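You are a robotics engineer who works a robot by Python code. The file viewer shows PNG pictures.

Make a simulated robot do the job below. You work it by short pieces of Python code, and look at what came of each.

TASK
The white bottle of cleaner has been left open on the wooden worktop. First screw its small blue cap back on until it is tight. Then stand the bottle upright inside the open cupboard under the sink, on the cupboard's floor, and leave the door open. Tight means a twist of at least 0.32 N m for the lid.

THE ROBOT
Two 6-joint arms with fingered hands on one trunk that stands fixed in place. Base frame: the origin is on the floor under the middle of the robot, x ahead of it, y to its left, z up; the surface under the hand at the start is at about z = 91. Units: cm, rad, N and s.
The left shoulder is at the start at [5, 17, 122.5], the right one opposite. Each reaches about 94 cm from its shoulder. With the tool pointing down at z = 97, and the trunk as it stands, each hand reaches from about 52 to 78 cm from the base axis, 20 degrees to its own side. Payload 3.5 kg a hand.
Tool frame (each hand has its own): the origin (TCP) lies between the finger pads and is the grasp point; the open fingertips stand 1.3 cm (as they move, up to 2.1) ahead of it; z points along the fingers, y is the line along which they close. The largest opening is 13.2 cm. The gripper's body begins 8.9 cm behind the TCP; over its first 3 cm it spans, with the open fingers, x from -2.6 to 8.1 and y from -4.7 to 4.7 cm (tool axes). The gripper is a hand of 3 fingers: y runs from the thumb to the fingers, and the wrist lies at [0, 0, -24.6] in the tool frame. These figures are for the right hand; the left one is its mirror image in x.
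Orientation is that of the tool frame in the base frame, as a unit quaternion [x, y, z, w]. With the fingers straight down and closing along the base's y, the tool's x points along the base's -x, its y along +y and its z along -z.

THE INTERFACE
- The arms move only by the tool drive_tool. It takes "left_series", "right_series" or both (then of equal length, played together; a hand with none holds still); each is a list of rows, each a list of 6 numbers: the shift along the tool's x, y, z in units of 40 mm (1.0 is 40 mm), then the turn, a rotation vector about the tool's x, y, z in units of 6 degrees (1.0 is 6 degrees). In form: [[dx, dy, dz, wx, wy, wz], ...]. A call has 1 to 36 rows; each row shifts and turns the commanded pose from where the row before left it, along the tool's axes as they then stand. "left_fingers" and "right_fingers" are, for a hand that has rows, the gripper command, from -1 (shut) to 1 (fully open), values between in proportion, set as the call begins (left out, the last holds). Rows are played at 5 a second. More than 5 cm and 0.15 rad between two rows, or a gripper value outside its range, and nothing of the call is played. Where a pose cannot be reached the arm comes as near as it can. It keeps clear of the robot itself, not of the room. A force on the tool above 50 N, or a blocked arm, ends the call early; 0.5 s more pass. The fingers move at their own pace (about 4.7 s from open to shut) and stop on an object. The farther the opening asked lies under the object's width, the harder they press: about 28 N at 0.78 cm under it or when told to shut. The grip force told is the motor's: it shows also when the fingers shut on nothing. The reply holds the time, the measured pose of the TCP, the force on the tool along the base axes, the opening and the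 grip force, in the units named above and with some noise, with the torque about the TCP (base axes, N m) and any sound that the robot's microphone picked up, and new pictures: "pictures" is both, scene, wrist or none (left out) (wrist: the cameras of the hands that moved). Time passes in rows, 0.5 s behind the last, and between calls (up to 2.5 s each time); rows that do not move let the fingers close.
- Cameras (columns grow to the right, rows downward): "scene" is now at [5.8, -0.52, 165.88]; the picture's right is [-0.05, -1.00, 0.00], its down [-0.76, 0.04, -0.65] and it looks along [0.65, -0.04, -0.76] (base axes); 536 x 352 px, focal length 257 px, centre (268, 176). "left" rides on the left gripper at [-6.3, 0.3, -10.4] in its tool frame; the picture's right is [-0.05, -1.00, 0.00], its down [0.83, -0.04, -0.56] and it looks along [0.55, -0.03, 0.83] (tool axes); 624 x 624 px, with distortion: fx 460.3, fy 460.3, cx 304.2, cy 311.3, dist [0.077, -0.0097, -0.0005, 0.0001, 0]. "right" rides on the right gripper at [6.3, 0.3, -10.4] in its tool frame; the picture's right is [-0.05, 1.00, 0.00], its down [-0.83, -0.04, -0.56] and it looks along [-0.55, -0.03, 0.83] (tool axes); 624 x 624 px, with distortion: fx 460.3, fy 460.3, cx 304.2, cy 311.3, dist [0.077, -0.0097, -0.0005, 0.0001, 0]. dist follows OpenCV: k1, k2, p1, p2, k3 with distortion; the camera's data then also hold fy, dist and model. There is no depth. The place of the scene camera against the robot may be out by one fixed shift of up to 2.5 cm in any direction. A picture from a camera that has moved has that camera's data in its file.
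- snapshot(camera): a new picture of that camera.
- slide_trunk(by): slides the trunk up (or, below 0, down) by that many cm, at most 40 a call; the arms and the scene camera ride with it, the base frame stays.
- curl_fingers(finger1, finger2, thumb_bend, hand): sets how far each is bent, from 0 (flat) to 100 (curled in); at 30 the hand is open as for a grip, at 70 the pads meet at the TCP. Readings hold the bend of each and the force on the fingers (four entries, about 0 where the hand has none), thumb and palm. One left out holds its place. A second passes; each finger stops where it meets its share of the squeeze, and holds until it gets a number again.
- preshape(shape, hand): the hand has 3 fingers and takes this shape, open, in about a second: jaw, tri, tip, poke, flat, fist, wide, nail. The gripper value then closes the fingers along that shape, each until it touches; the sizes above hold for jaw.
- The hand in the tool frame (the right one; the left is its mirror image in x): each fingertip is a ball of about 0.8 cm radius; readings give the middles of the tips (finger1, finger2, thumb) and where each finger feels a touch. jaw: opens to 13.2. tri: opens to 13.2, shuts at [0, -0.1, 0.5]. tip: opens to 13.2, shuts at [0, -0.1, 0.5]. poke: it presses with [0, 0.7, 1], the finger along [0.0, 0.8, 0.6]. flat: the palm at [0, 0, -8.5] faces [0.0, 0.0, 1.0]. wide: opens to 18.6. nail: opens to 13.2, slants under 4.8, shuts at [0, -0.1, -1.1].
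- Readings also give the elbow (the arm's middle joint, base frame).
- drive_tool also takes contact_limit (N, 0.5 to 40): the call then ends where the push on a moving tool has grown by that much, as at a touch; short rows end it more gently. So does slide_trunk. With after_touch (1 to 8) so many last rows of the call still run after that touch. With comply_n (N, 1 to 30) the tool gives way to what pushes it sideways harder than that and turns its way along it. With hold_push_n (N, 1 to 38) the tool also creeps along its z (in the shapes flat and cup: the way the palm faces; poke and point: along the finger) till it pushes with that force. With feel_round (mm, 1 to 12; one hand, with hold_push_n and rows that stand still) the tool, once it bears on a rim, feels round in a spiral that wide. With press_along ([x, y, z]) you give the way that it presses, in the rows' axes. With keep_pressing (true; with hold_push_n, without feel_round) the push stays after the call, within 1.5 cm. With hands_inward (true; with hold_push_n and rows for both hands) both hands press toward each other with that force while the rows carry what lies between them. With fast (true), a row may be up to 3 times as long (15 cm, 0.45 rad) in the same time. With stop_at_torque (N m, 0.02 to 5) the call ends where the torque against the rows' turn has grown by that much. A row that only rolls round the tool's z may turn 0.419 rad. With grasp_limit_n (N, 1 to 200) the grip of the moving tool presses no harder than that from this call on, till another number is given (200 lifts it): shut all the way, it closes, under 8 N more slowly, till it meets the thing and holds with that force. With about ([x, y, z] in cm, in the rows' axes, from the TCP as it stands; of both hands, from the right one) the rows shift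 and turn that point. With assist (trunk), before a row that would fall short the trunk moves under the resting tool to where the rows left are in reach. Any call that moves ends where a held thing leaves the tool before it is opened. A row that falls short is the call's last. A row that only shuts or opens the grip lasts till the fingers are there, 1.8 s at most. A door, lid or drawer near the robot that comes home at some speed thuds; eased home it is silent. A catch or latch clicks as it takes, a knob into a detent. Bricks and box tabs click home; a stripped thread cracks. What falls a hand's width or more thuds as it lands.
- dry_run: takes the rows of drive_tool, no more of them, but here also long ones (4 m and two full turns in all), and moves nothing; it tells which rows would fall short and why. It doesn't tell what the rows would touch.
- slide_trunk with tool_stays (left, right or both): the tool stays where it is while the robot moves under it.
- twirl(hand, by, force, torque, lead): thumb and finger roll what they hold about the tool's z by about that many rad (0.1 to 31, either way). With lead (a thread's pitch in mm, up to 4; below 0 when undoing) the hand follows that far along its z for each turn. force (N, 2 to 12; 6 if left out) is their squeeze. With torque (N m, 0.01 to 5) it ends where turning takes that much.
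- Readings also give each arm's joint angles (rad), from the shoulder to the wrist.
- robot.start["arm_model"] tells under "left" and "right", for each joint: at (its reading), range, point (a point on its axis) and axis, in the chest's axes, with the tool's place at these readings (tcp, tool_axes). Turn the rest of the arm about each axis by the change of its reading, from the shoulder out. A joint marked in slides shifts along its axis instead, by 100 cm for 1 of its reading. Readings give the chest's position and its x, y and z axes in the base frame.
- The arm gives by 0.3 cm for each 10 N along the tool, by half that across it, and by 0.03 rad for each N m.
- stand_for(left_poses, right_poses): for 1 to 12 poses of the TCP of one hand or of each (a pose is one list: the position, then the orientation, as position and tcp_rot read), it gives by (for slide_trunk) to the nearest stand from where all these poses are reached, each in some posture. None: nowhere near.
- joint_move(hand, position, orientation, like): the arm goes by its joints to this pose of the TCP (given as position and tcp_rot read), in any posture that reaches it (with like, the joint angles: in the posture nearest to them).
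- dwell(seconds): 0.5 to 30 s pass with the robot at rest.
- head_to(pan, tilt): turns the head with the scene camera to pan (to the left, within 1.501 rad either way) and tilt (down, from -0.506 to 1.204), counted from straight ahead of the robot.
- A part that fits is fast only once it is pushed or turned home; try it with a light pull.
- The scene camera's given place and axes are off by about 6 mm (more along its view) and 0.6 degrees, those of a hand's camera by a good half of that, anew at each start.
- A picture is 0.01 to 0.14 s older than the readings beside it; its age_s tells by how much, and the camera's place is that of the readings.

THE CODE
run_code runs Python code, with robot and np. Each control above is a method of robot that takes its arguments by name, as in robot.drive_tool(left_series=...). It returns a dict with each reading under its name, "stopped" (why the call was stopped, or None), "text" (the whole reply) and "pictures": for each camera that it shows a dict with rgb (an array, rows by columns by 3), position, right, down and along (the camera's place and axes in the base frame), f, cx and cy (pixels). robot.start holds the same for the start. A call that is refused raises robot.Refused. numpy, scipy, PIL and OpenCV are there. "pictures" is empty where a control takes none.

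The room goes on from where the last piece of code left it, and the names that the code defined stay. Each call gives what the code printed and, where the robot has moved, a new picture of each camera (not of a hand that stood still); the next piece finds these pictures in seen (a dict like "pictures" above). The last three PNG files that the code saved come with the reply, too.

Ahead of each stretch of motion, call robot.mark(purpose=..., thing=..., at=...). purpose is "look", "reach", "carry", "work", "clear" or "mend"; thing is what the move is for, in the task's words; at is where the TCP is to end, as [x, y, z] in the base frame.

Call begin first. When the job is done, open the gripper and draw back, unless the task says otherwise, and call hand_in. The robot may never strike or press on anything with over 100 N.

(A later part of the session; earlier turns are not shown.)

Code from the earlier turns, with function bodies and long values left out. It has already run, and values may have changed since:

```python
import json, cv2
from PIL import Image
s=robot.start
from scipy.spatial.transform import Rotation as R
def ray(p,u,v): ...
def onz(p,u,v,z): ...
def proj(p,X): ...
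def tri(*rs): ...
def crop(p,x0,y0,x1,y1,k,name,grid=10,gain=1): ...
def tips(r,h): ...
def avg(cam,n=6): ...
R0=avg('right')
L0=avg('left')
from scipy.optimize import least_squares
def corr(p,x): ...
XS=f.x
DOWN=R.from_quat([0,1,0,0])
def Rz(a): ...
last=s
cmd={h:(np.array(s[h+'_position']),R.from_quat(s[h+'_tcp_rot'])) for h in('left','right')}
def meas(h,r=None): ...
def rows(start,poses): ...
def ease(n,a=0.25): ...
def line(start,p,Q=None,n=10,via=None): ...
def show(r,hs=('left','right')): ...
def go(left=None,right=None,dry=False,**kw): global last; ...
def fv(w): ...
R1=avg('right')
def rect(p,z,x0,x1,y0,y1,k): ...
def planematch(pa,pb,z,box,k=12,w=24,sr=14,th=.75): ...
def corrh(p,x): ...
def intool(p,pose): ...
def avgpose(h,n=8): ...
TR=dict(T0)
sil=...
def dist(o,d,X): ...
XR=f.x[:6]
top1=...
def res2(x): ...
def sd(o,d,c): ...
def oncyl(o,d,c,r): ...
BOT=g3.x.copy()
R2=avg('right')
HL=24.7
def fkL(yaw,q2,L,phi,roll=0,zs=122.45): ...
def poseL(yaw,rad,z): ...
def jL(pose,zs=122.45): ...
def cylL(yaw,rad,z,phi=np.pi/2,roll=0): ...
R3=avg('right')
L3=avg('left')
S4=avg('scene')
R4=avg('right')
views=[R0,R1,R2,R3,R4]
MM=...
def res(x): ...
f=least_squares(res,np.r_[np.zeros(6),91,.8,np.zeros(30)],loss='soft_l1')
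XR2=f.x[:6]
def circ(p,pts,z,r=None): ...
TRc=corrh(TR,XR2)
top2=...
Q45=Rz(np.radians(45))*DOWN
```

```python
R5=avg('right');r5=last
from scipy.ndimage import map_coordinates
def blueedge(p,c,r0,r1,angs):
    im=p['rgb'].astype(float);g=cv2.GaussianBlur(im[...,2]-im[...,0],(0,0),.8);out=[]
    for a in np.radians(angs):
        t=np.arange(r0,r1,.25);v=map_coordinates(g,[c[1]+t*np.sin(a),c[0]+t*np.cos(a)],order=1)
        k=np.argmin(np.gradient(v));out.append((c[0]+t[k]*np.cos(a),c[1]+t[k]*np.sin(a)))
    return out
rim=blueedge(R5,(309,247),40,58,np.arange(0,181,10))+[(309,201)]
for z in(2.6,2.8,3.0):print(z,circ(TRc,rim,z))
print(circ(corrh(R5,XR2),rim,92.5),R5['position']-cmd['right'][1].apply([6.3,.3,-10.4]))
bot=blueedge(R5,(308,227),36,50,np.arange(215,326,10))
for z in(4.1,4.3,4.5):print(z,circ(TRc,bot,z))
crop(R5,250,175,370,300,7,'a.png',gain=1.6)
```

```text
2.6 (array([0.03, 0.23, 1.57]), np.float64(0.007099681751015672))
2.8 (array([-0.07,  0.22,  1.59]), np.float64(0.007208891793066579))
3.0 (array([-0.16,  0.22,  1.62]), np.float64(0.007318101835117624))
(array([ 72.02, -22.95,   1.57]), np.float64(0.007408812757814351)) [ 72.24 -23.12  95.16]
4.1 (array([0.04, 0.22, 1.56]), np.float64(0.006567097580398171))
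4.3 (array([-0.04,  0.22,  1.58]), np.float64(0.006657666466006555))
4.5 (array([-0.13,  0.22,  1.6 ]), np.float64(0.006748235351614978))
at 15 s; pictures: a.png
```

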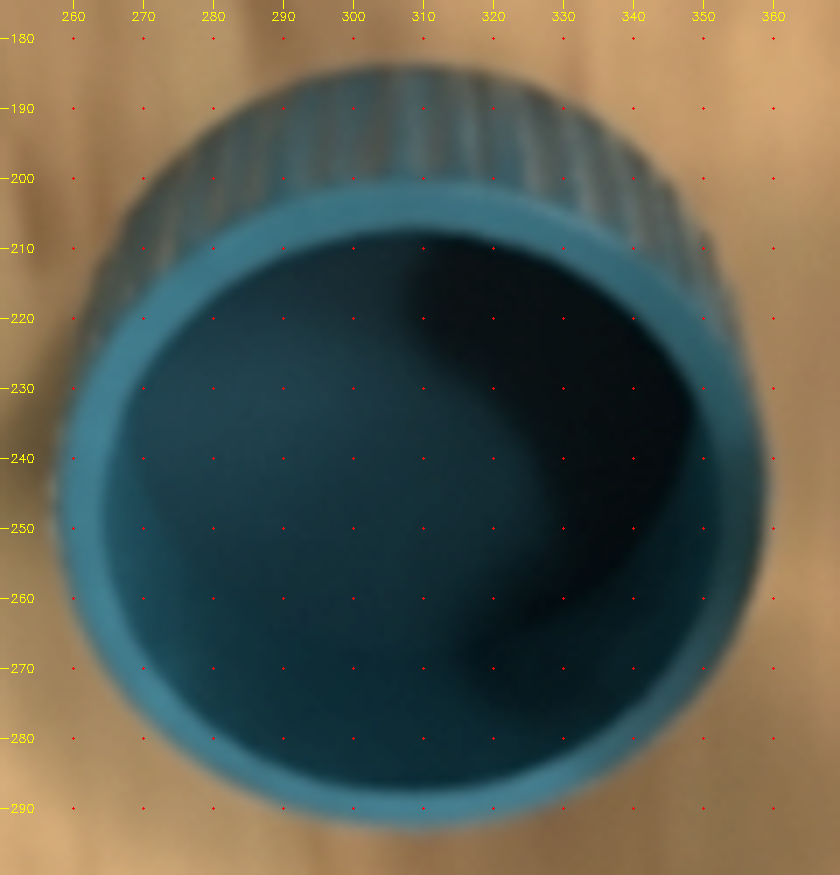

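```python
p,Q=cmd['right'];t=p+Q.apply([-0.04,0.11,0]);t[2]=92.52
r=go(right=line(cmd['right'],t,n=4))
r=go(right=[cmd['right']]*3,right_fingers=fv(2.48),grasp_limit_n=6)
```

```text
t 16.6 stopped None {"right joints allow a turn about the tool's z of": [5.411, -0.524], 'trunk travel left (down, up)': [-71.0, 0.0], 'chest position': [0.04, 0.06, 122.42]}
right {'position': [72.01, -22.89, 92.42], 'tcp_rot': [-0.383, 0.924, 0.001, -0.001], 'force': [0.4, 0.0, -0.5], 'torque': [0.0, -0.03, 0.03], 'grip_width': 4.31, 'grip_force': 0.1, 'shape': 'jaw', 'bend': [57.0, 57.0, 57.0], 'finger forces': [0.1, 0.1, 0.1, 0.0, 0.0, 0.0], 'fingertips': [[1.17, 2.93, 0.55], [-1.18, 2.9, 0.49], [0.03, -2.99, 0.36]], 'joint angles': [0.089, 1.492, 0.0, 0.255, 0.0, -1.494, -2.447], 'elbow': [62.42, -22.34, 118.02]}
t 17.9 stopped None {"right joints allow a turn about the tool's z of": [5.411, -0.524], 'trunk travel left (down, up)': [-71.0, 0.0], 'chest position': [0.04, 0.06, 122.42]}
right {'position': [72.02, -22.88, 92.42], 'tcp_rot': [-0.383, 0.924, 0.001, -0.001], 'force': [-0.1, 0.2, 0.8], 'mean force': [-0.07, 0.06, 0.11], 'torque': [0.03, 0.03, 0.02], 'grip_width': 2.81, 'grip_force': 5.9, 'shape': 'jaw', 'bend': [62.0, 62.0, 62.0], 'finger forces': [1.8, 1.7, 0.1, 0.1, 3.5, 0.1], 'fingertips': [[1.15, 2.08, 0.51], [-1.2, 2.07, 0.5], [-0.08, -1.94, 0.28]], 'touch': [[0.86, 1.6, 0.49], [-0.8, 1.57, 0.48], [0.02, -1.24, 0.28]], 'joint angles': [0.089, 1.492, 0.0, 0.255, 0.0, -1.494, -2.447], 'elbow': [62.42, -22.34, 118.02]}
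at 18 s; pictures: scene, right
```

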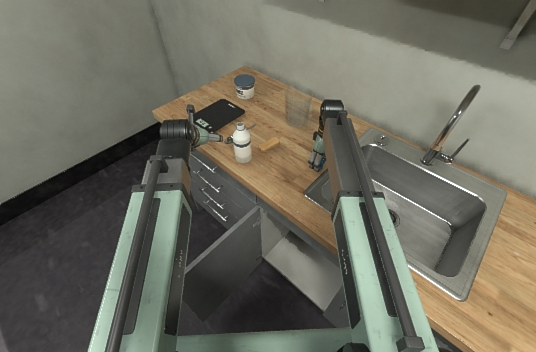

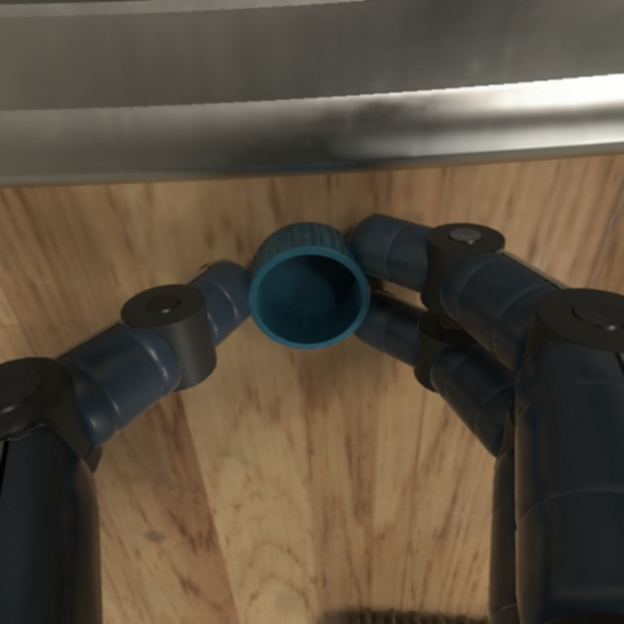

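```python
R6=avg('right',3)
def caprim(p,T,c=(309,296),z=-.1):
    rim=blueedge(p,c,46,66,np.arange(45,136,7.5));return circ(T,rim,z,1.585)
print(caprim(R6,TRc))
r=go(right=line(cmd['right'],cmd['right'][0]+[0,0,1.5],n=4))
R7=avg('right',3);print(caprim(R7,TRc))
```

```text
(array([-0.17,  0.18,  1.5 ]), np.float64(0.006407005880054288))
t 19.1 stopped None {"right joints allow a turn about the tool's z of": [5.411, -0.524], 'trunk travel left (down, up)': [-71.0, 0.0], 'chest position': [0.04, 0.06, 122.42]}
right {'position': [71.85, -22.93, 93.94], 'tcp_rot': [-0.383, 0.924, 0.001, -0.001], 'force': [0.3, -0.3, 0.3], 'torque': [0.01, 0.0, -0.03], 'grip_width': 2.81, 'grip_force': 6.2, 'shape': 'jaw', 'bend': [62.0, 62.0, 62.0], 'finger forces': [1.8, 1.8, 0.0, 0.0, 3.7, 0.0], 'fingertips': [[1.15, 2.08, 0.51], [-1.2, 2.07, 0.5], [-0.08, -1.94, 0.28]], 'touch': [[0.96, 1.46, 0.54], [-0.73, 1.66, 0.48], [-0.05, -1.26, 0.28]], 'joint angles': [0.087, 1.515, 0.0, 0.253, 0.0, -1.517, -2.445], 'elbow': [61.93, -22.09, 119.21]}
(array([-0.17,  0.18,  1.5 ]), np.float64(0.007592313735624113))
at 19 s; pictures: scene, right
```

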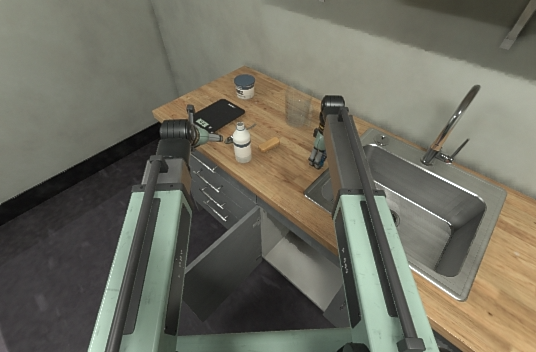

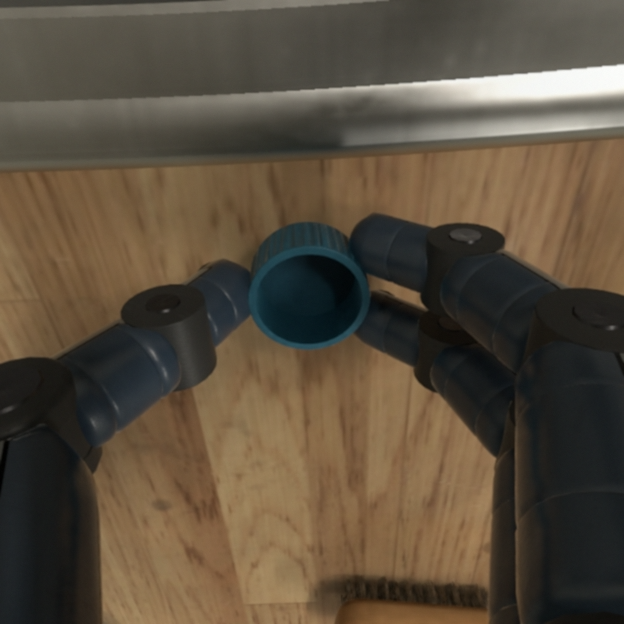

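```python
def draw_ball(im,p,c,r,col,x0,y0,k):
    o=np.array(p['position']);d=np.array(c)-o;D=np.linalg.norm(d);d/=D
    a=np.cross(d,[0.1,0.2,1.]);a/=np.linalg.norm(a);b=np.cross(d,a);t=np.linspace(0,2*np.pi,60)
    P=np.array(c)-d*r*r/D+r*np.sqrt(1-r*r/D/D)*(np.outer(np.cos(t),a)+np.outer(np.sin(t),b))
    for u,v in proj(p,P):cv2.circle(im,(int((u-x0+.5)*k),int((v-y0+.5)*k)),1,col,-1)
def draw_circ(im,p,c,r,col,x0,y0,k,Q=None):
    t=np.linspace(0,2*np.pi,72);P=r*np.c_[np.cos(t),np.sin(t),0*t];P=(P if Q is None else Q.apply(P))+c
    for u,v in proj(p,P):cv2.circle(im,(int((u-x0+.5)*k),int((v-y0+.5)*k)),1,col,-1)
crop(R7,170,200,440,370,5,'a.png',grid=20,gain=1.7);im=np.array(Image.open('a.png'))
for c in last['right_fingertips']:draw_ball(im,TRc,c,.82,(0,255,0),170,200,5)
draw_circ(im,TRc,[-.17,.18,-.1],1.585,(255,255,0),170,200,5);draw_circ(im,TRc,[-.17,.18,1.45],1.585,(255,0,255),170,200,5)
Image.fromarray(im).save('a.png')
crop(L3,0,180,130,340,6,'b.png',gain=1.6);crop(L3,495,240,600,340,7,'c.png',gain=1.4)
```

```text
at 19 s; pictures: a.png, b.png, c.png
```

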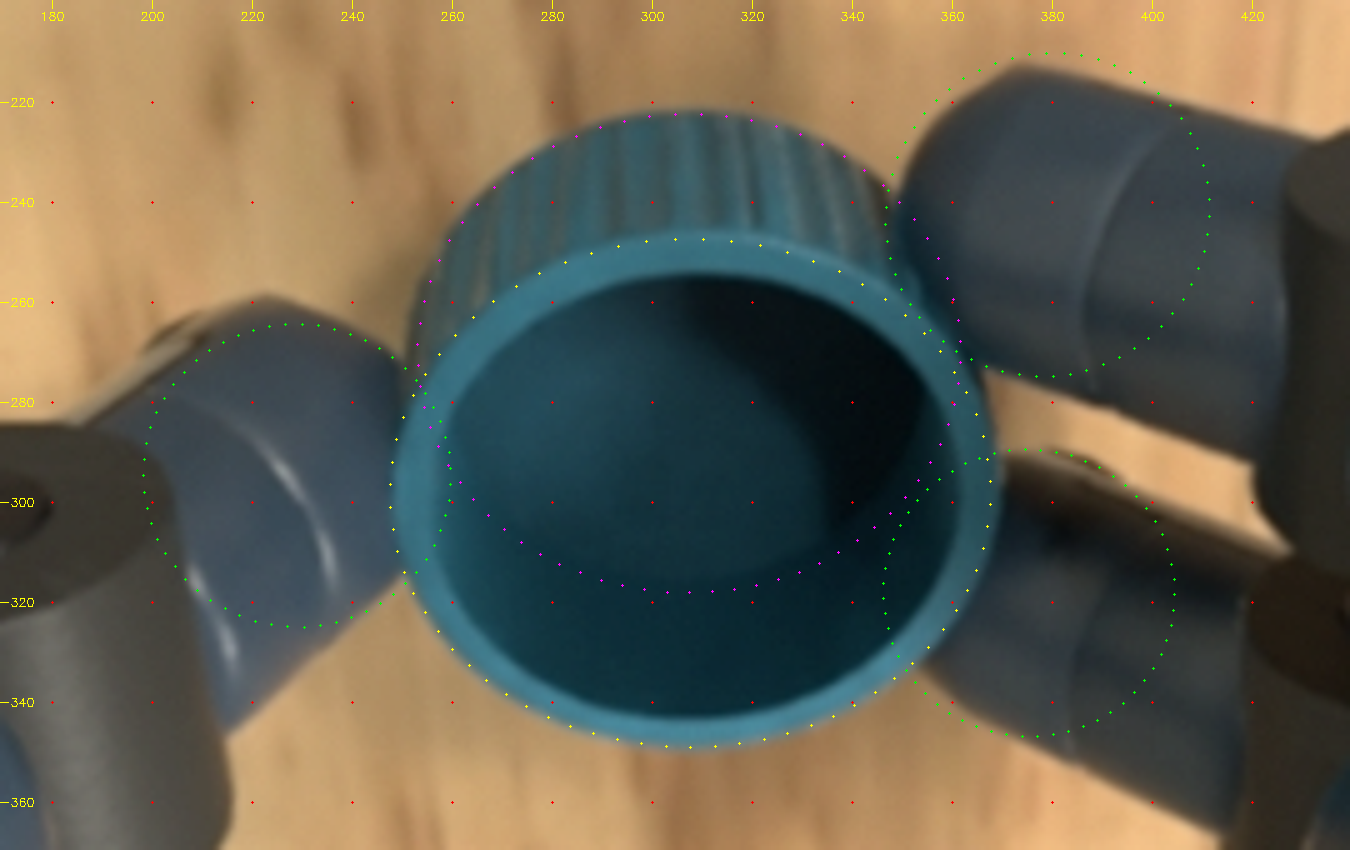

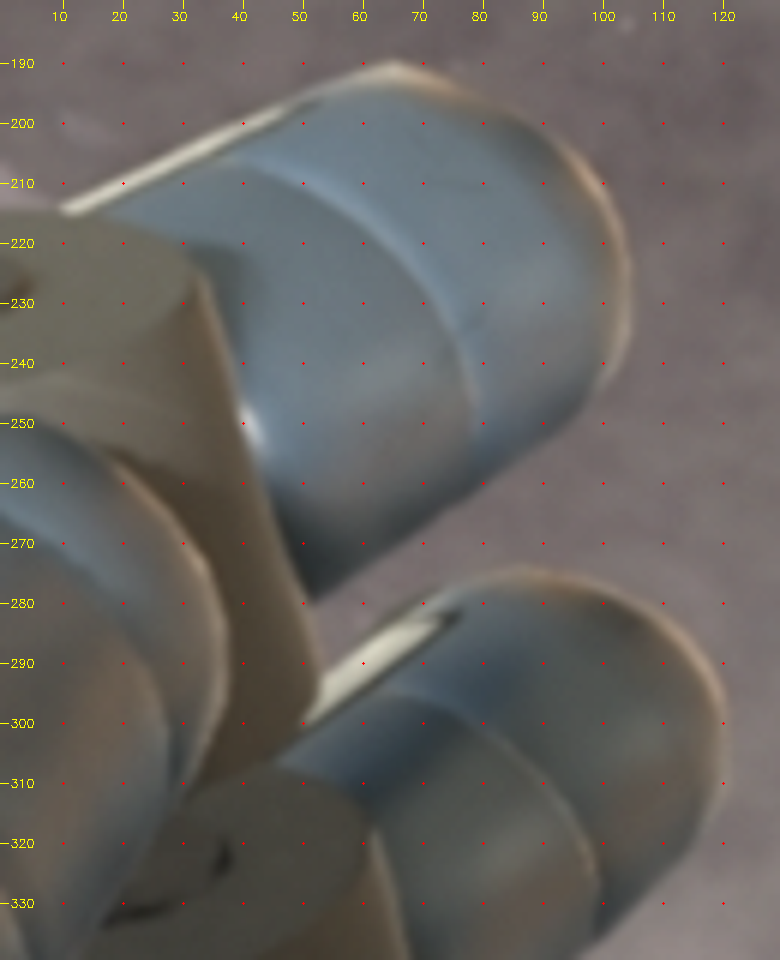

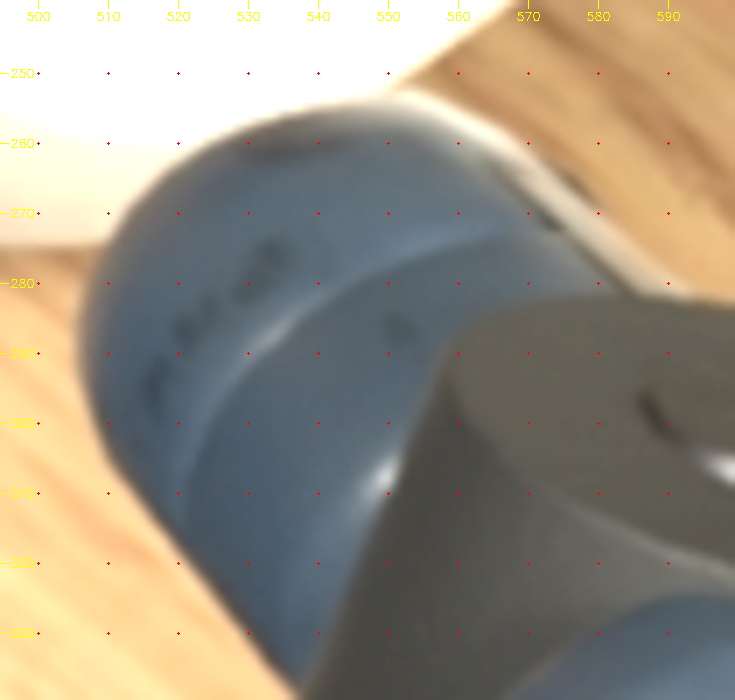

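```python
TL=intool(L0,meas('left',s));TL['position']=np.array([-6.3,.3,-10.4])
silL=[((-1.2,5.965,.5),[(104.8,228),(101,211),(90,199.5),(80,194.5),(100,243)]),((1.2,5.965,.5),[(120.7,303),(117,288.5),(110,280.5),(100,275.5),(115,319)]),((0,-6.065,.4),[(505.5,288),(510,274),(520,263),(530,257.5),(509,302)])]
def resL(x):
    r=list(x[:3]/0.2)+list(x[3:6]/0.004);q=corrh(TL,x)
    for c,pts in silL:
        for uv in pts:r.append((dist(*ray(q,*uv),c)-.82)/0.05)
    return r
f=least_squares(resL,np.zeros(6));XL=f.x;print(XL[:3],np.degrees(XL[3:]),np.std(f.fun));TLc=corrh(TL,XL)
def axes(x,z):x=np.array(x,float);z=np.array(z,float);return R.from_matrix(np.c_[x,np.cross(z,x),z])
QRh=axes([-1,0,0],[0,1,0]);QLh=axes([0,0,-1],[0,-1,0])
pRh=np.array([65.5,-14.5,100.5]);Cc=pRh+QRh.apply([-.03,.22,0])
pLh=Cc+[0,1.18,0]-QLh.apply([0,.2,0])
n=20
PR=line(cmd['right'],pRh,QRh,n=n,via=[67.5,-19,101])
PL=line(cmd['left'],pLh+[0,4,0],QLh,n=n,via=[66,3,104])
def wrist(P):return np.array([p-Q.apply([0,0,HL]) for p,Q in P])
print(np.c_[wrist(PR),np.linalg.norm(wrist(PR)-[5,-17,122.45],axis=1),wrist(PL)])
print('left clearance to bottle',min(np.linalg.norm((p+Q.apply(v))[:2]-BOT[:2]) for p,Q in PL for v in([0,7,0],[0,-7,0],[0,6,-6],[0,-6,-6],[0,5,-14],[0,5,-25],[-8,0,-10]))-3.25)
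go(left=PL,right=PR,dry=True)
```

```text
[-0.13  0.08  0.31] [-0.08 -0.11  0.09] 0.7056812345436606
[[ 72.34 -22.89 118.81  67.69  51.1   18.   126.58]
 [ 72.44 -23.48 119.06  67.84  50.81  18.14 126.15]
 [ 72.6  -24.46 119.42  68.08  50.37  18.38 125.43]
 [ 72.79 -25.83 119.76  68.42  49.89  18.74 124.36]
 [ 72.96 -27.59 119.96  68.83  49.48  19.2  122.93]
 [ 73.05 -29.49 119.86  69.24  49.3   19.7  121.26]
 [ 73.03 -31.32 119.44  69.59  49.43  20.15 119.52]
 [ 72.89 -33.04 118.7   69.86  49.85  20.52 117.72]
 [ 72.63 -34.62 117.67  70.05  50.55  20.78 115.88]
 [ 72.24 -36.03 116.36  70.15  51.52  20.9  114.01]
 [ 71.73 -37.25 114.8   70.15  52.74  20.86 112.12]
 [ 71.08 -38.26 113.02  70.05  54.2   20.64 110.24]
 [ 70.31 -39.03 111.04  69.87  55.87  20.22 108.39]
 [ 69.43 -39.55 108.89  69.59  57.73  19.57 106.56]
 [ 68.43 -39.8  106.61  69.24  59.75  18.68 104.8 ]
 [ 67.44 -39.79 104.46  68.86  61.68  17.68 103.27]
 [ 66.62 -39.62 102.74  68.53  63.25  16.75 102.12]
 [ 66.   -39.42 101.5   68.29  64.4   16.02 101.33]
 [ 65.63 -39.26 100.75  68.13  65.1   15.54 100.87]
 [ 65.5  -39.2  100.5   68.08  65.33  15.38 100.72]]
left clearance to bottle 3.2219950183802046
every row is in reach
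left fingertips at the last pose, as now bent (base frame): [[71.3, -9.8, 102.0], [71.3, -9.8, 99.6], [59.2, -9.7, 100.8]]
right fingertips at the last pose, as now bent (base frame): [[64.0, -14.1, 102.5], [66.4, -14.1, 102.5], [65.2, -14.3, 98.4]]
at 19 s; pictures: scene
```

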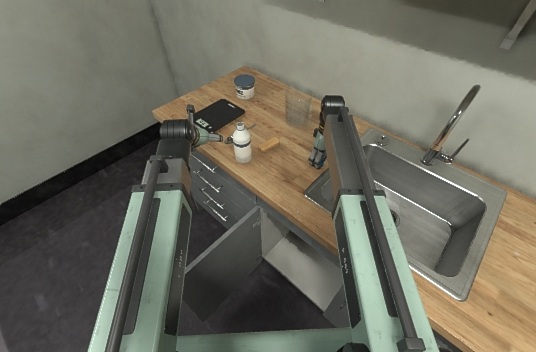

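```python
PR=line(cmd['right'],pRh,QRh,n=n,via=[65,-19,101])
PL=line(cmd['left'],pLh+[0,4,0],QLh,n=n,via=[64.5,3,104])
robot.mark(purpose='mend',thing='small blue cap',at=[float(v) for v in pRh])
r=go(left=PL,right=PR,left_fingers=fv(5.4),grasp_limit_n=6)
```

```text
t 24.5 stopped None {"left joints allow a turn about the tool's z of": [2.618, -3.316], "right joints allow a turn about the tool's z of": [4.887, -1.047], 'trunk travel left (down, up)': [-71.0, 0.0], 'chest position': [0.04, 0.04, 122.42]}
left {'position': [65.37, -9.47, 100.73], 'tcp_rot': [0.501, 0.499, -0.5, 0.5], 'force': [-1.2, 0.3, -0.5], 'torque': [-0.03, 0.01, 0.03], 'grip_width': 5.39, 'grip_force': 0.0, 'shape': 'jaw', 'bend': [54.0, 54.0, 54.0], 'finger forces': [0.0, 0.1, 0.0, 0.0, 0.0, 0.0], 'fingertips': [[-1.19, 3.51, 0.52], [1.26, 3.52, 0.5], [-0.01, -3.66, 0.4]], 'joint angles': [-0.03, 1.227, 0.0, 0.222, 1.58, -1.546, -0.344], 'elbow': [55.86, 15.2, 103.99]}
right {'position': [65.22, -14.66, 100.48], 'tcp_rot': [-0.001, 0.708, 0.706, 0.001], 'force': [0.6, 0.5, -0.9], 'torque': [0.0, 0.0, -0.01], 'grip_width': 2.62, 'grip_force': 5.2, 'shape': 'jaw', 'bend': [62.0, 62.0, 63.0], 'finger forces': [2.1, 2.1, 0.0, 0.0, 4.1, 0.0], 'fingertips': [[1.15, 2.08, 0.51], [-1.2, 2.07, 0.5], [-0.03, -1.97, 0.51]], 'touch': [[0.78, 1.45, 0.53], [-0.77, 1.55, 0.56], [-0.02, -1.27, 0.37]], 'joint angles': [0.354, 1.241, 0.0, 0.258, 1.449, -1.904, -1.925], 'elbow': [56.45, -36.12, 103.86]}
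at 25 s; pictures: scene, right, left
```

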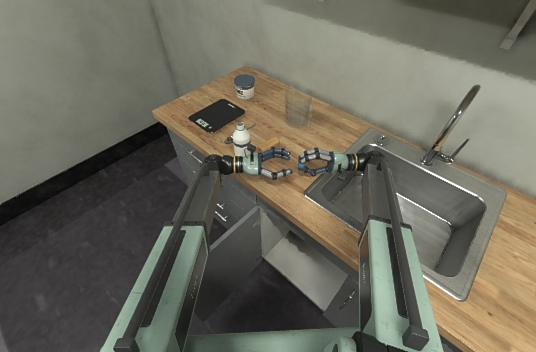

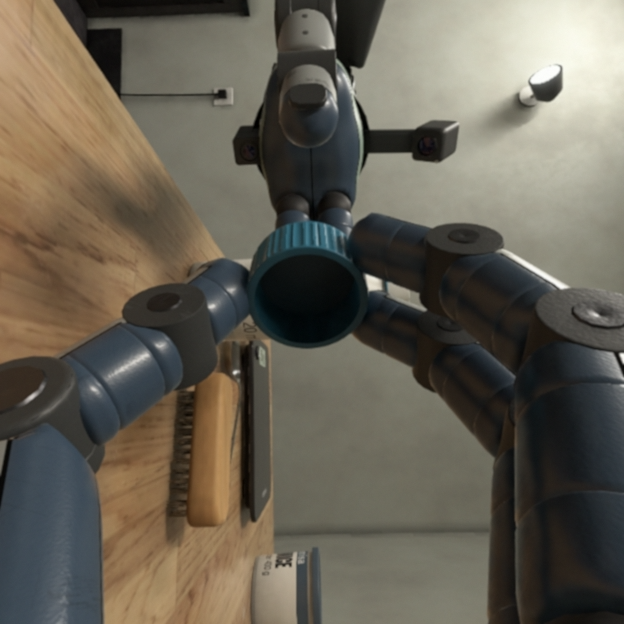

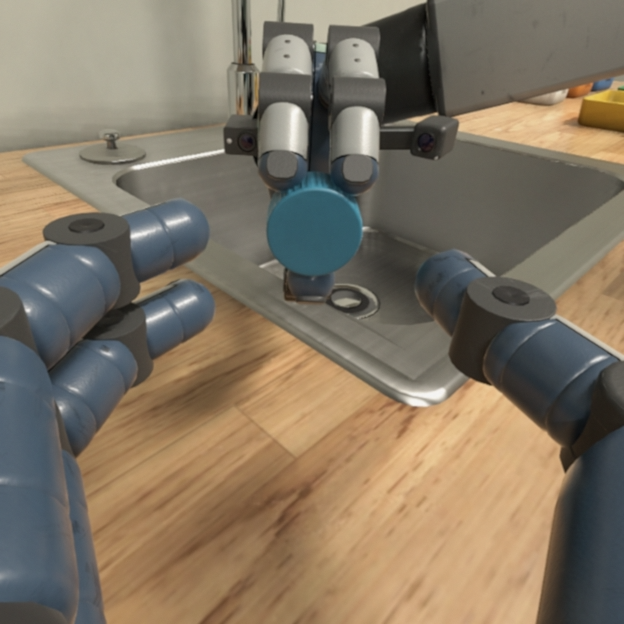

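```python
L8=avg('left',3);R8=avg('right',3);r8=last
e=blueedge(L8,(314,232),38,56,np.r_[-20:50:10,130:201:10])+[(314,276)]
for z in(3.5,3.8,4.1):print(z,circ(TLc,e,z))
print(caprim(R8,TRc))
pl,Ql=meas('left');pr,Qr=meas('right')
print('by readings',Ql.inv().apply(pr+Qr.apply([-.03,.2,1.38])-pl))
crop(L8,150,140,480,345,4,'a.png',grid=20,gain=1.2);im=np.array(Image.open('a.png'))
for c in last['left_fingertips']:draw_ball(im,TLc,c,.82,(0,255,0),150,140,4)
for c in Ql.inv().apply(tips(last,'right')-pl):draw_ball(im,TLc,c,.82,(255,0,255),150,140,4)
draw_circ(im,TLc,Ql.inv().apply(pr+Qr.apply([-.03,.2,1.38])-pl),1.585,(255,255,0),150,140,4)
Image.fromarray(im).save('a.png')
crop(R8,190,60,430,360,4,'b.png',grid=20,gain=1.5);im=np.array(Image.open('b.png'))
for c in Qr.inv().apply(tips(last,'left')-pr):draw_ball(im,TRc,c,.82,(255,0,255),190,60,4)
draw_circ(im,TRc,[-.05,.15,-.27],1.585,(255,255,0),190,60,4);draw_circ(im,TRc,[-.05,.15,1.25],1.585,(0,255,0),190,60,4)
Image.fromarray(im).save('b.png')
```

```text
3.5 (array([ 0.1 , -0.19,  1.53]), np.float64(0.016822128108841476))
3.8 (array([ 0.23, -0.2 ,  1.57]), np.float64(0.017190942352110116))
4.1 (array([ 0.37, -0.22,  1.6 ]), np.float64(0.017559756595378676))
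(array([-0.12,  0.15,  1.5 ]), np.float64(0.008196204486672392))
by readings [ 0.05 -0.11  3.81]
at 25 s; pictures: a.png, b.png
```

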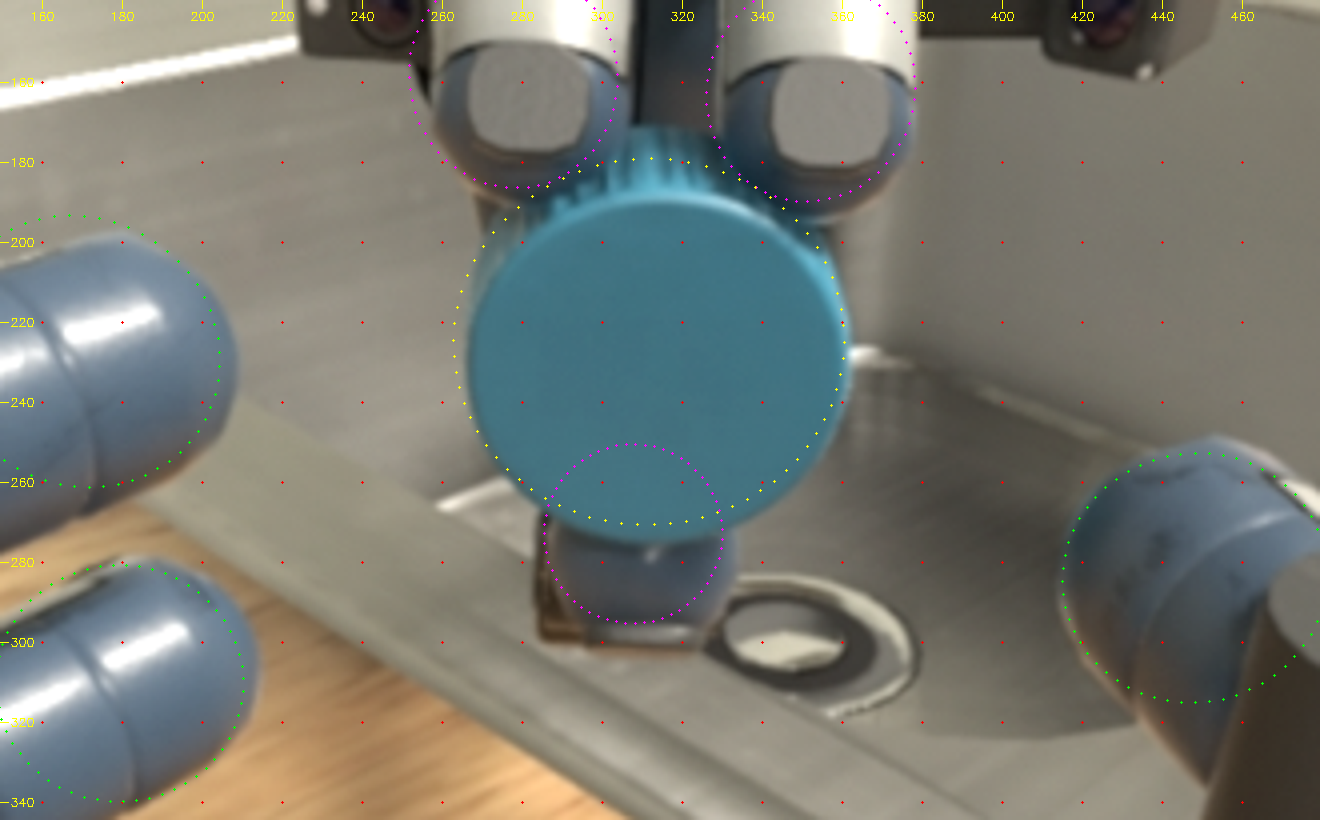

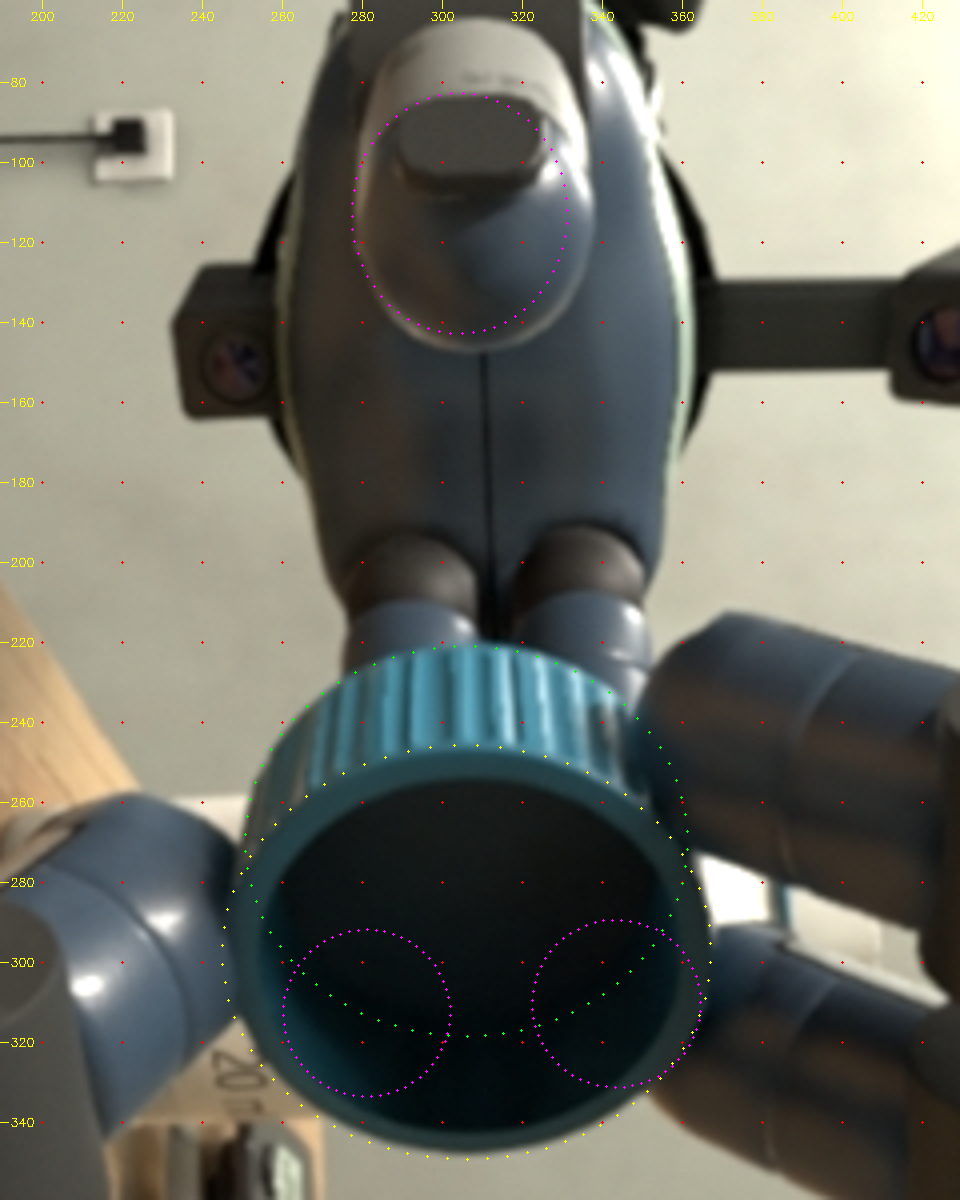

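```python
p,Q=cmd['left']
r=go(left=line(cmd['left'],p+Q.apply([0.2,-0.32,4.1]),n=6))
if not r['stopped'] and max(r['left_finger forces'])<0.6:
    last=robot.curl_fingers(finger2=62.7,thumb_bend=62.7,hand='left');show(last)
```

```text
t 26.1 stopped None {"left joints allow a turn about the tool's z of": [2.618, -3.316], 'trunk travel left (down, up)': [-71.0, 0.0], 'chest position': [0.04, 0.03, 122.42]}
left {'position': [65.03, -13.4, 100.65], 'tcp_rot': [0.501, 0.498, -0.501, 0.499], 'force': [0.3, -1.0, 0.2], 'torque': [-0.01, 0.0, -0.02], 'grip_width': 5.39, 'grip_force': 0.2, 'shape': 'jaw', 'bend': [54.0, 54.0, 54.0], 'finger forces': [0.0, 0.0, 0.0, 0.0, 0.0, 0.1], 'fingertips': [[-1.19, 3.51, 0.52], [1.26, 3.52, 0.5], [-0.01, -3.66, 0.4]], 'joint angles': [-0.096, 1.223, 0.0, 0.222, 1.602, -1.485, -0.349], 'elbow': [55.64, 12.26, 104.2]}
t 27.4 stopped None {'trunk travel left (down, up)': [-71.0, 0.0], 'chest position': [0.04, 0.03, 122.42]}
left {'position': [64.82, -13.55, 100.76], 'tcp_rot': [0.501, 0.498, -0.501, 0.499], 'force': [0.3, -0.2, -0.7], 'mean force': [0.24, 0.09, 0.18], 'torque': [-0.01, 0.02, -0.03], 'grip_width': 4.29, 'grip_force': 0.5, 'shape': 'fingers', 'bend': [54.0, 60.0, 62.0], 'finger forces': [0.0, 0.1, 0.0, 0.1, 0.0, 0.0], 'fingertips': [[-1.19, 3.51, 0.52], [1.21, 2.4, 0.54], [0.02, -2.28, 0.38]], 'joint angles': [-0.098, 1.223, 0.0, 0.222, 1.604, -1.484, -0.351], 'elbow': [55.52, 12.11, 104.15]}
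right {'position': [65.22, -14.66, 100.48], 'tcp_rot': [-0.001, 0.708, 0.706, 0.001], 'force': [-0.1, -0.6, 0.6], 'mean force': [0.28, -0.18, -0.12], 'torque': [0.01, -0.01, -0.01], 'grip_width': 2.53, 'grip_force': 3.4, 'shape': 'jaw', 'bend': [62.0, 62.0, 63.0], 'finger forces': [1.7, 2.0, 0.0, 0.0, 3.7, 0.0], 'fingertips': [[1.15, 2.08, 0.51], [-1.2, 2.07, 0.5], [-0.05, -2.18, 0.41]], 'touch': [[0.87, 1.5, 0.43], [-0.8, 1.45, 0.42], [-0.03, -1.34, 0.42]], 'joint angles': [0.354, 1.241, 0.0, 0.258, 1.449, -1.904, -1.925], 'elbow': [56.45, -36.12, 103.86]}
at 27 s; pictures: scene, left
```

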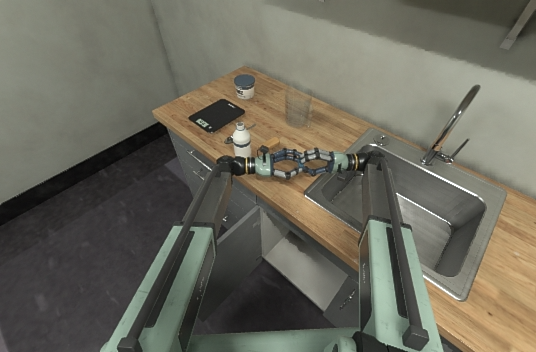

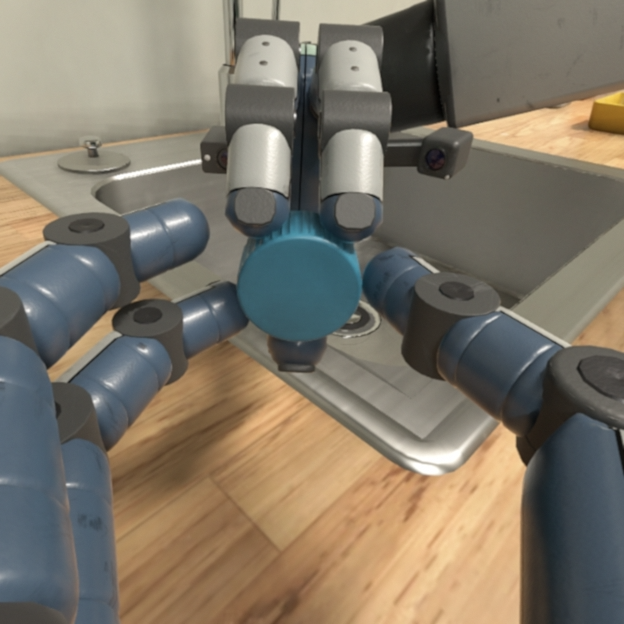

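```python
L9=avg('left',3);R9=avg('right',3)
e=blueedge(L9,(300,286),48,68,np.r_[-20:-5:5,25:60:8,120:135:7,185:201:5])+[(298,341)]
for z in(-.5,-.25,0):print(z,circ(TLc,e,z))
print(caprim(R9,TRc))
crop(L9,170,180,440,385,5,'a.png',grid=20,gain=1.2);crop(R9,170,100,440,385,4,'b.png',grid=20,gain=1.5)
```

```text
-0.5 (array([-0.17,  0.25,  1.53]), np.float64(0.02127097681071361))
-0.25 (array([-0.02,  0.25,  1.57]), np.float64(0.021820136799979514))
0 (array([0.14, 0.24, 1.61]), np.float64(0.02236929678924567))
(array([-0.15,  0.39,  1.5 ]), np.float64(0.06667842661663041))
at 27 s; pictures: a.png, b.png
```

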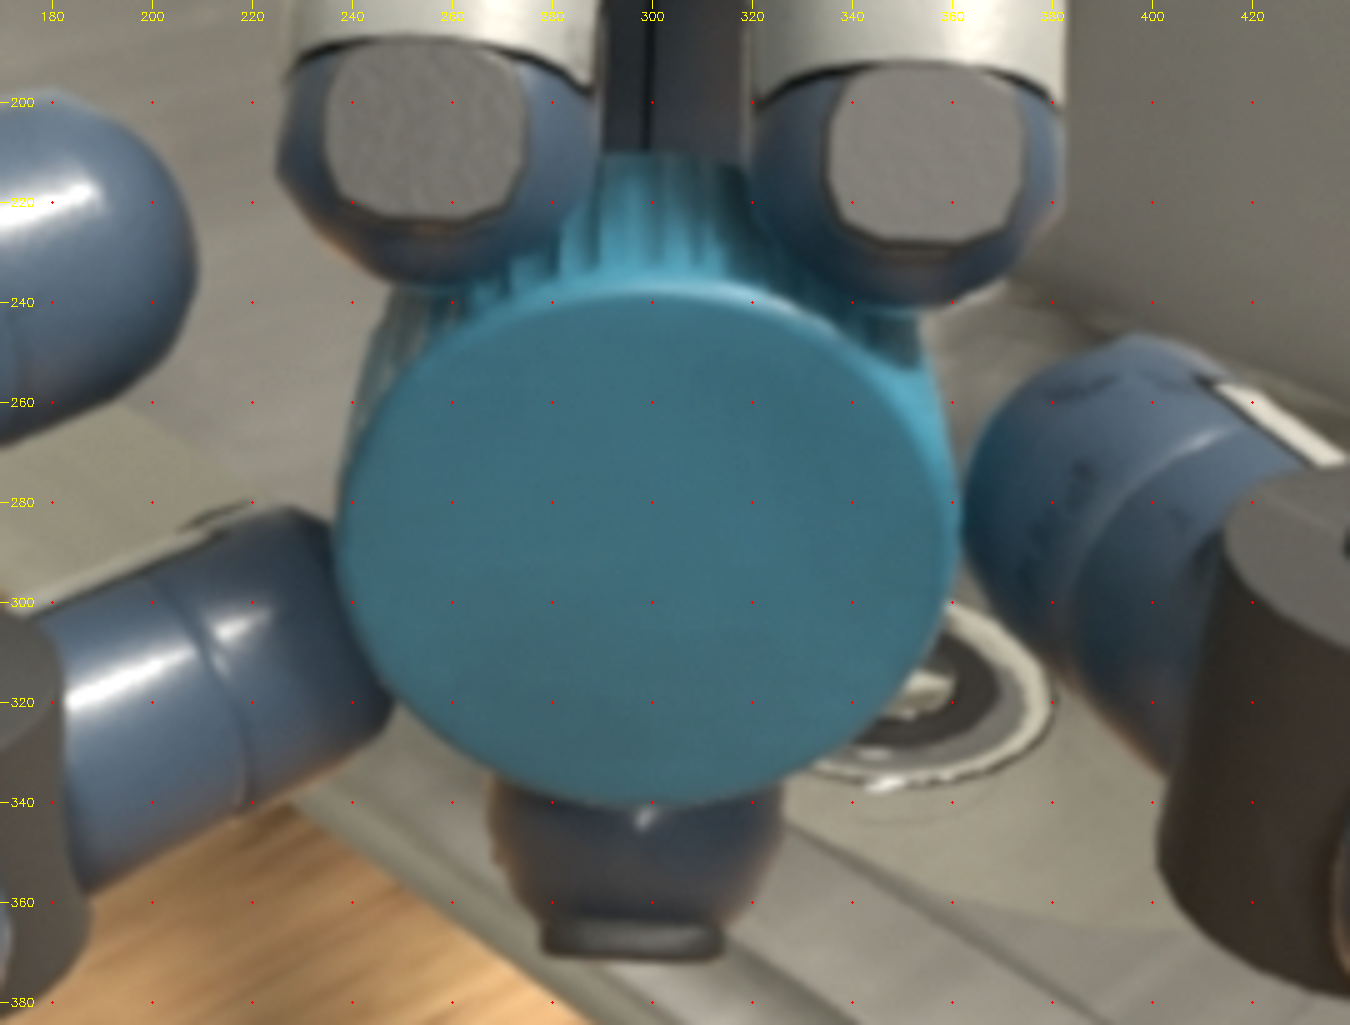

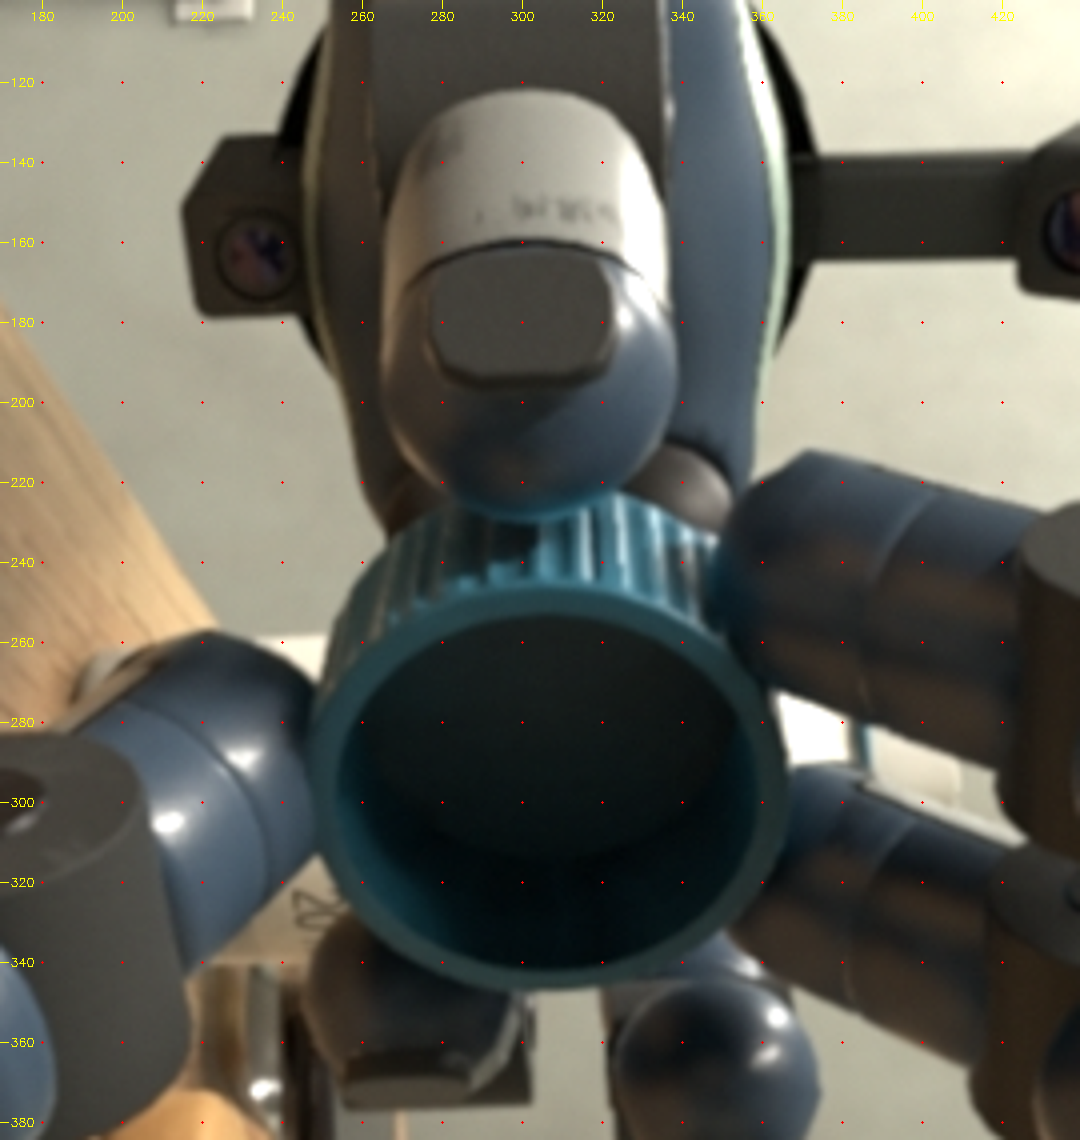

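```python
def fing(r):
    print('t',r['t'],r['stopped'],r.get('heard'))
    for h in('left','right'):print(' ',h,*[r.get(h+'_'+k) for k in('position','bend','finger forces','fingertips','grip_width','grip_force','mean force','torque')])
last=robot.curl_fingers(finger2=62.5,thumb_bend=64.5,hand='left');fing(last)
```

```text
t 28.9 None None
  left [64.79, -13.56, 100.74] [54.0, 61.0, 64.0] [0.0, 2.7, 0.1, 0.0, 3.6, 0.1] [[-1.19, 3.51, 0.52], [1.18, 2.35, 0.67], [0.01, -1.84, 0.37]] 3.9 3.6 [-0.01, 0.11, 0.13] [0.0, -0.04, 0.0]
  right [65.26, -14.69, 100.49] [62.0, 62.0, 63.0] [1.7, 2.8, 0.0, 0.0, 3.6, 0.0] [[1.15, 2.08, 0.51], [-1.2, 2.07, 0.5], [0.0, -2.05, 0.37]] 2.5 2.5 [0.05, -0.06, 0.38] [0.0, 0.05, -0.06]
at 29 s; pictures: scene, left
```

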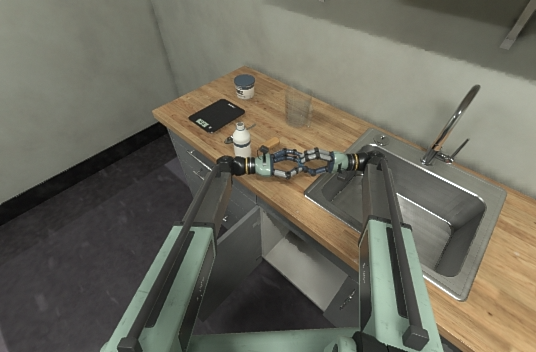

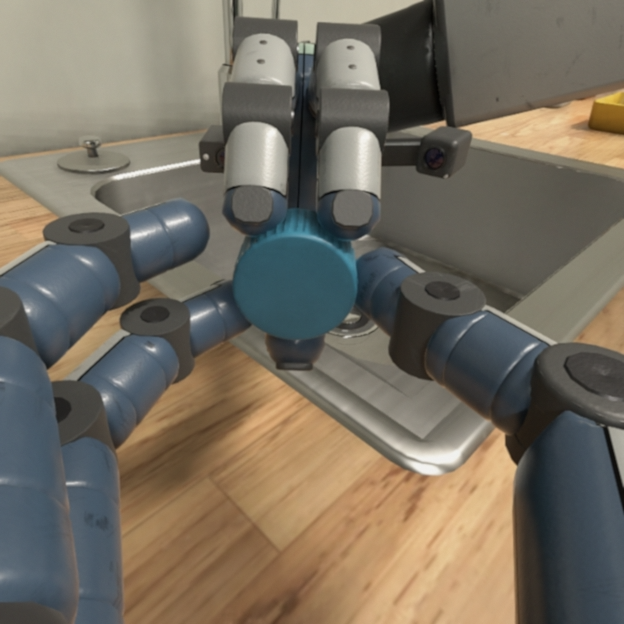

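```python
last=robot.curl_fingers(finger2=54,hand='right');fing(last)
last=robot.curl_fingers(finger1=62.5,hand='left');fing(last)
```

```text
t 29.8 None None
  left [64.81, -13.56, 100.76] [54.0, 61.0, 64.0] [0.0, 2.7, 0.1, 0.0, 3.2, 0.1] [[-1.19, 3.51, 0.52], [1.18, 2.35, 0.67], [0.01, -1.84, 0.37]] 3.86 3.1 [-0.46, -0.1, 0.31] [-0.02, -0.01, 0.02]
  right [65.25, -14.68, 100.47] [62.0, 57.0, 63.0] [1.0, 0.1, 0.1, 0.0, 1.6, 0.1] [[1.13, 2.14, 0.49], [-1.15, 2.88, 0.46], [0.0, -2.05, 0.37]] 2.85 1.6 [0.8, 0.62, 0.19] [0.03, 0.0, -0.01]
t 31.2 None None
  left [64.82, -13.55, 100.75] [60.0, 61.0, 65.0] [1.4, 2.4, 0.1, 0.0, 3.8, 0.0] [[-1.22, 2.47, 0.64], [1.25, 2.23, 0.59], [-0.05, -1.96, 0.44]] 2.89 3.8 [0.68, -0.22, 0.01] [-0.02, -0.03, -0.02]
  right [65.24, -14.69, 100.48] [62.0, 57.0, 63.0] [1.7, 0.1, 0.0, 0.0, 1.4, 0.1] [[1.13, 2.14, 0.49], [-1.15, 2.88, 0.46], [0.0, -2.05, 0.37]] 2.85 2.2 [-0.67, 0.19, 0.07] [-0.01, 0.02, 0.02]
at 31 s; pictures: scene, right, left
```

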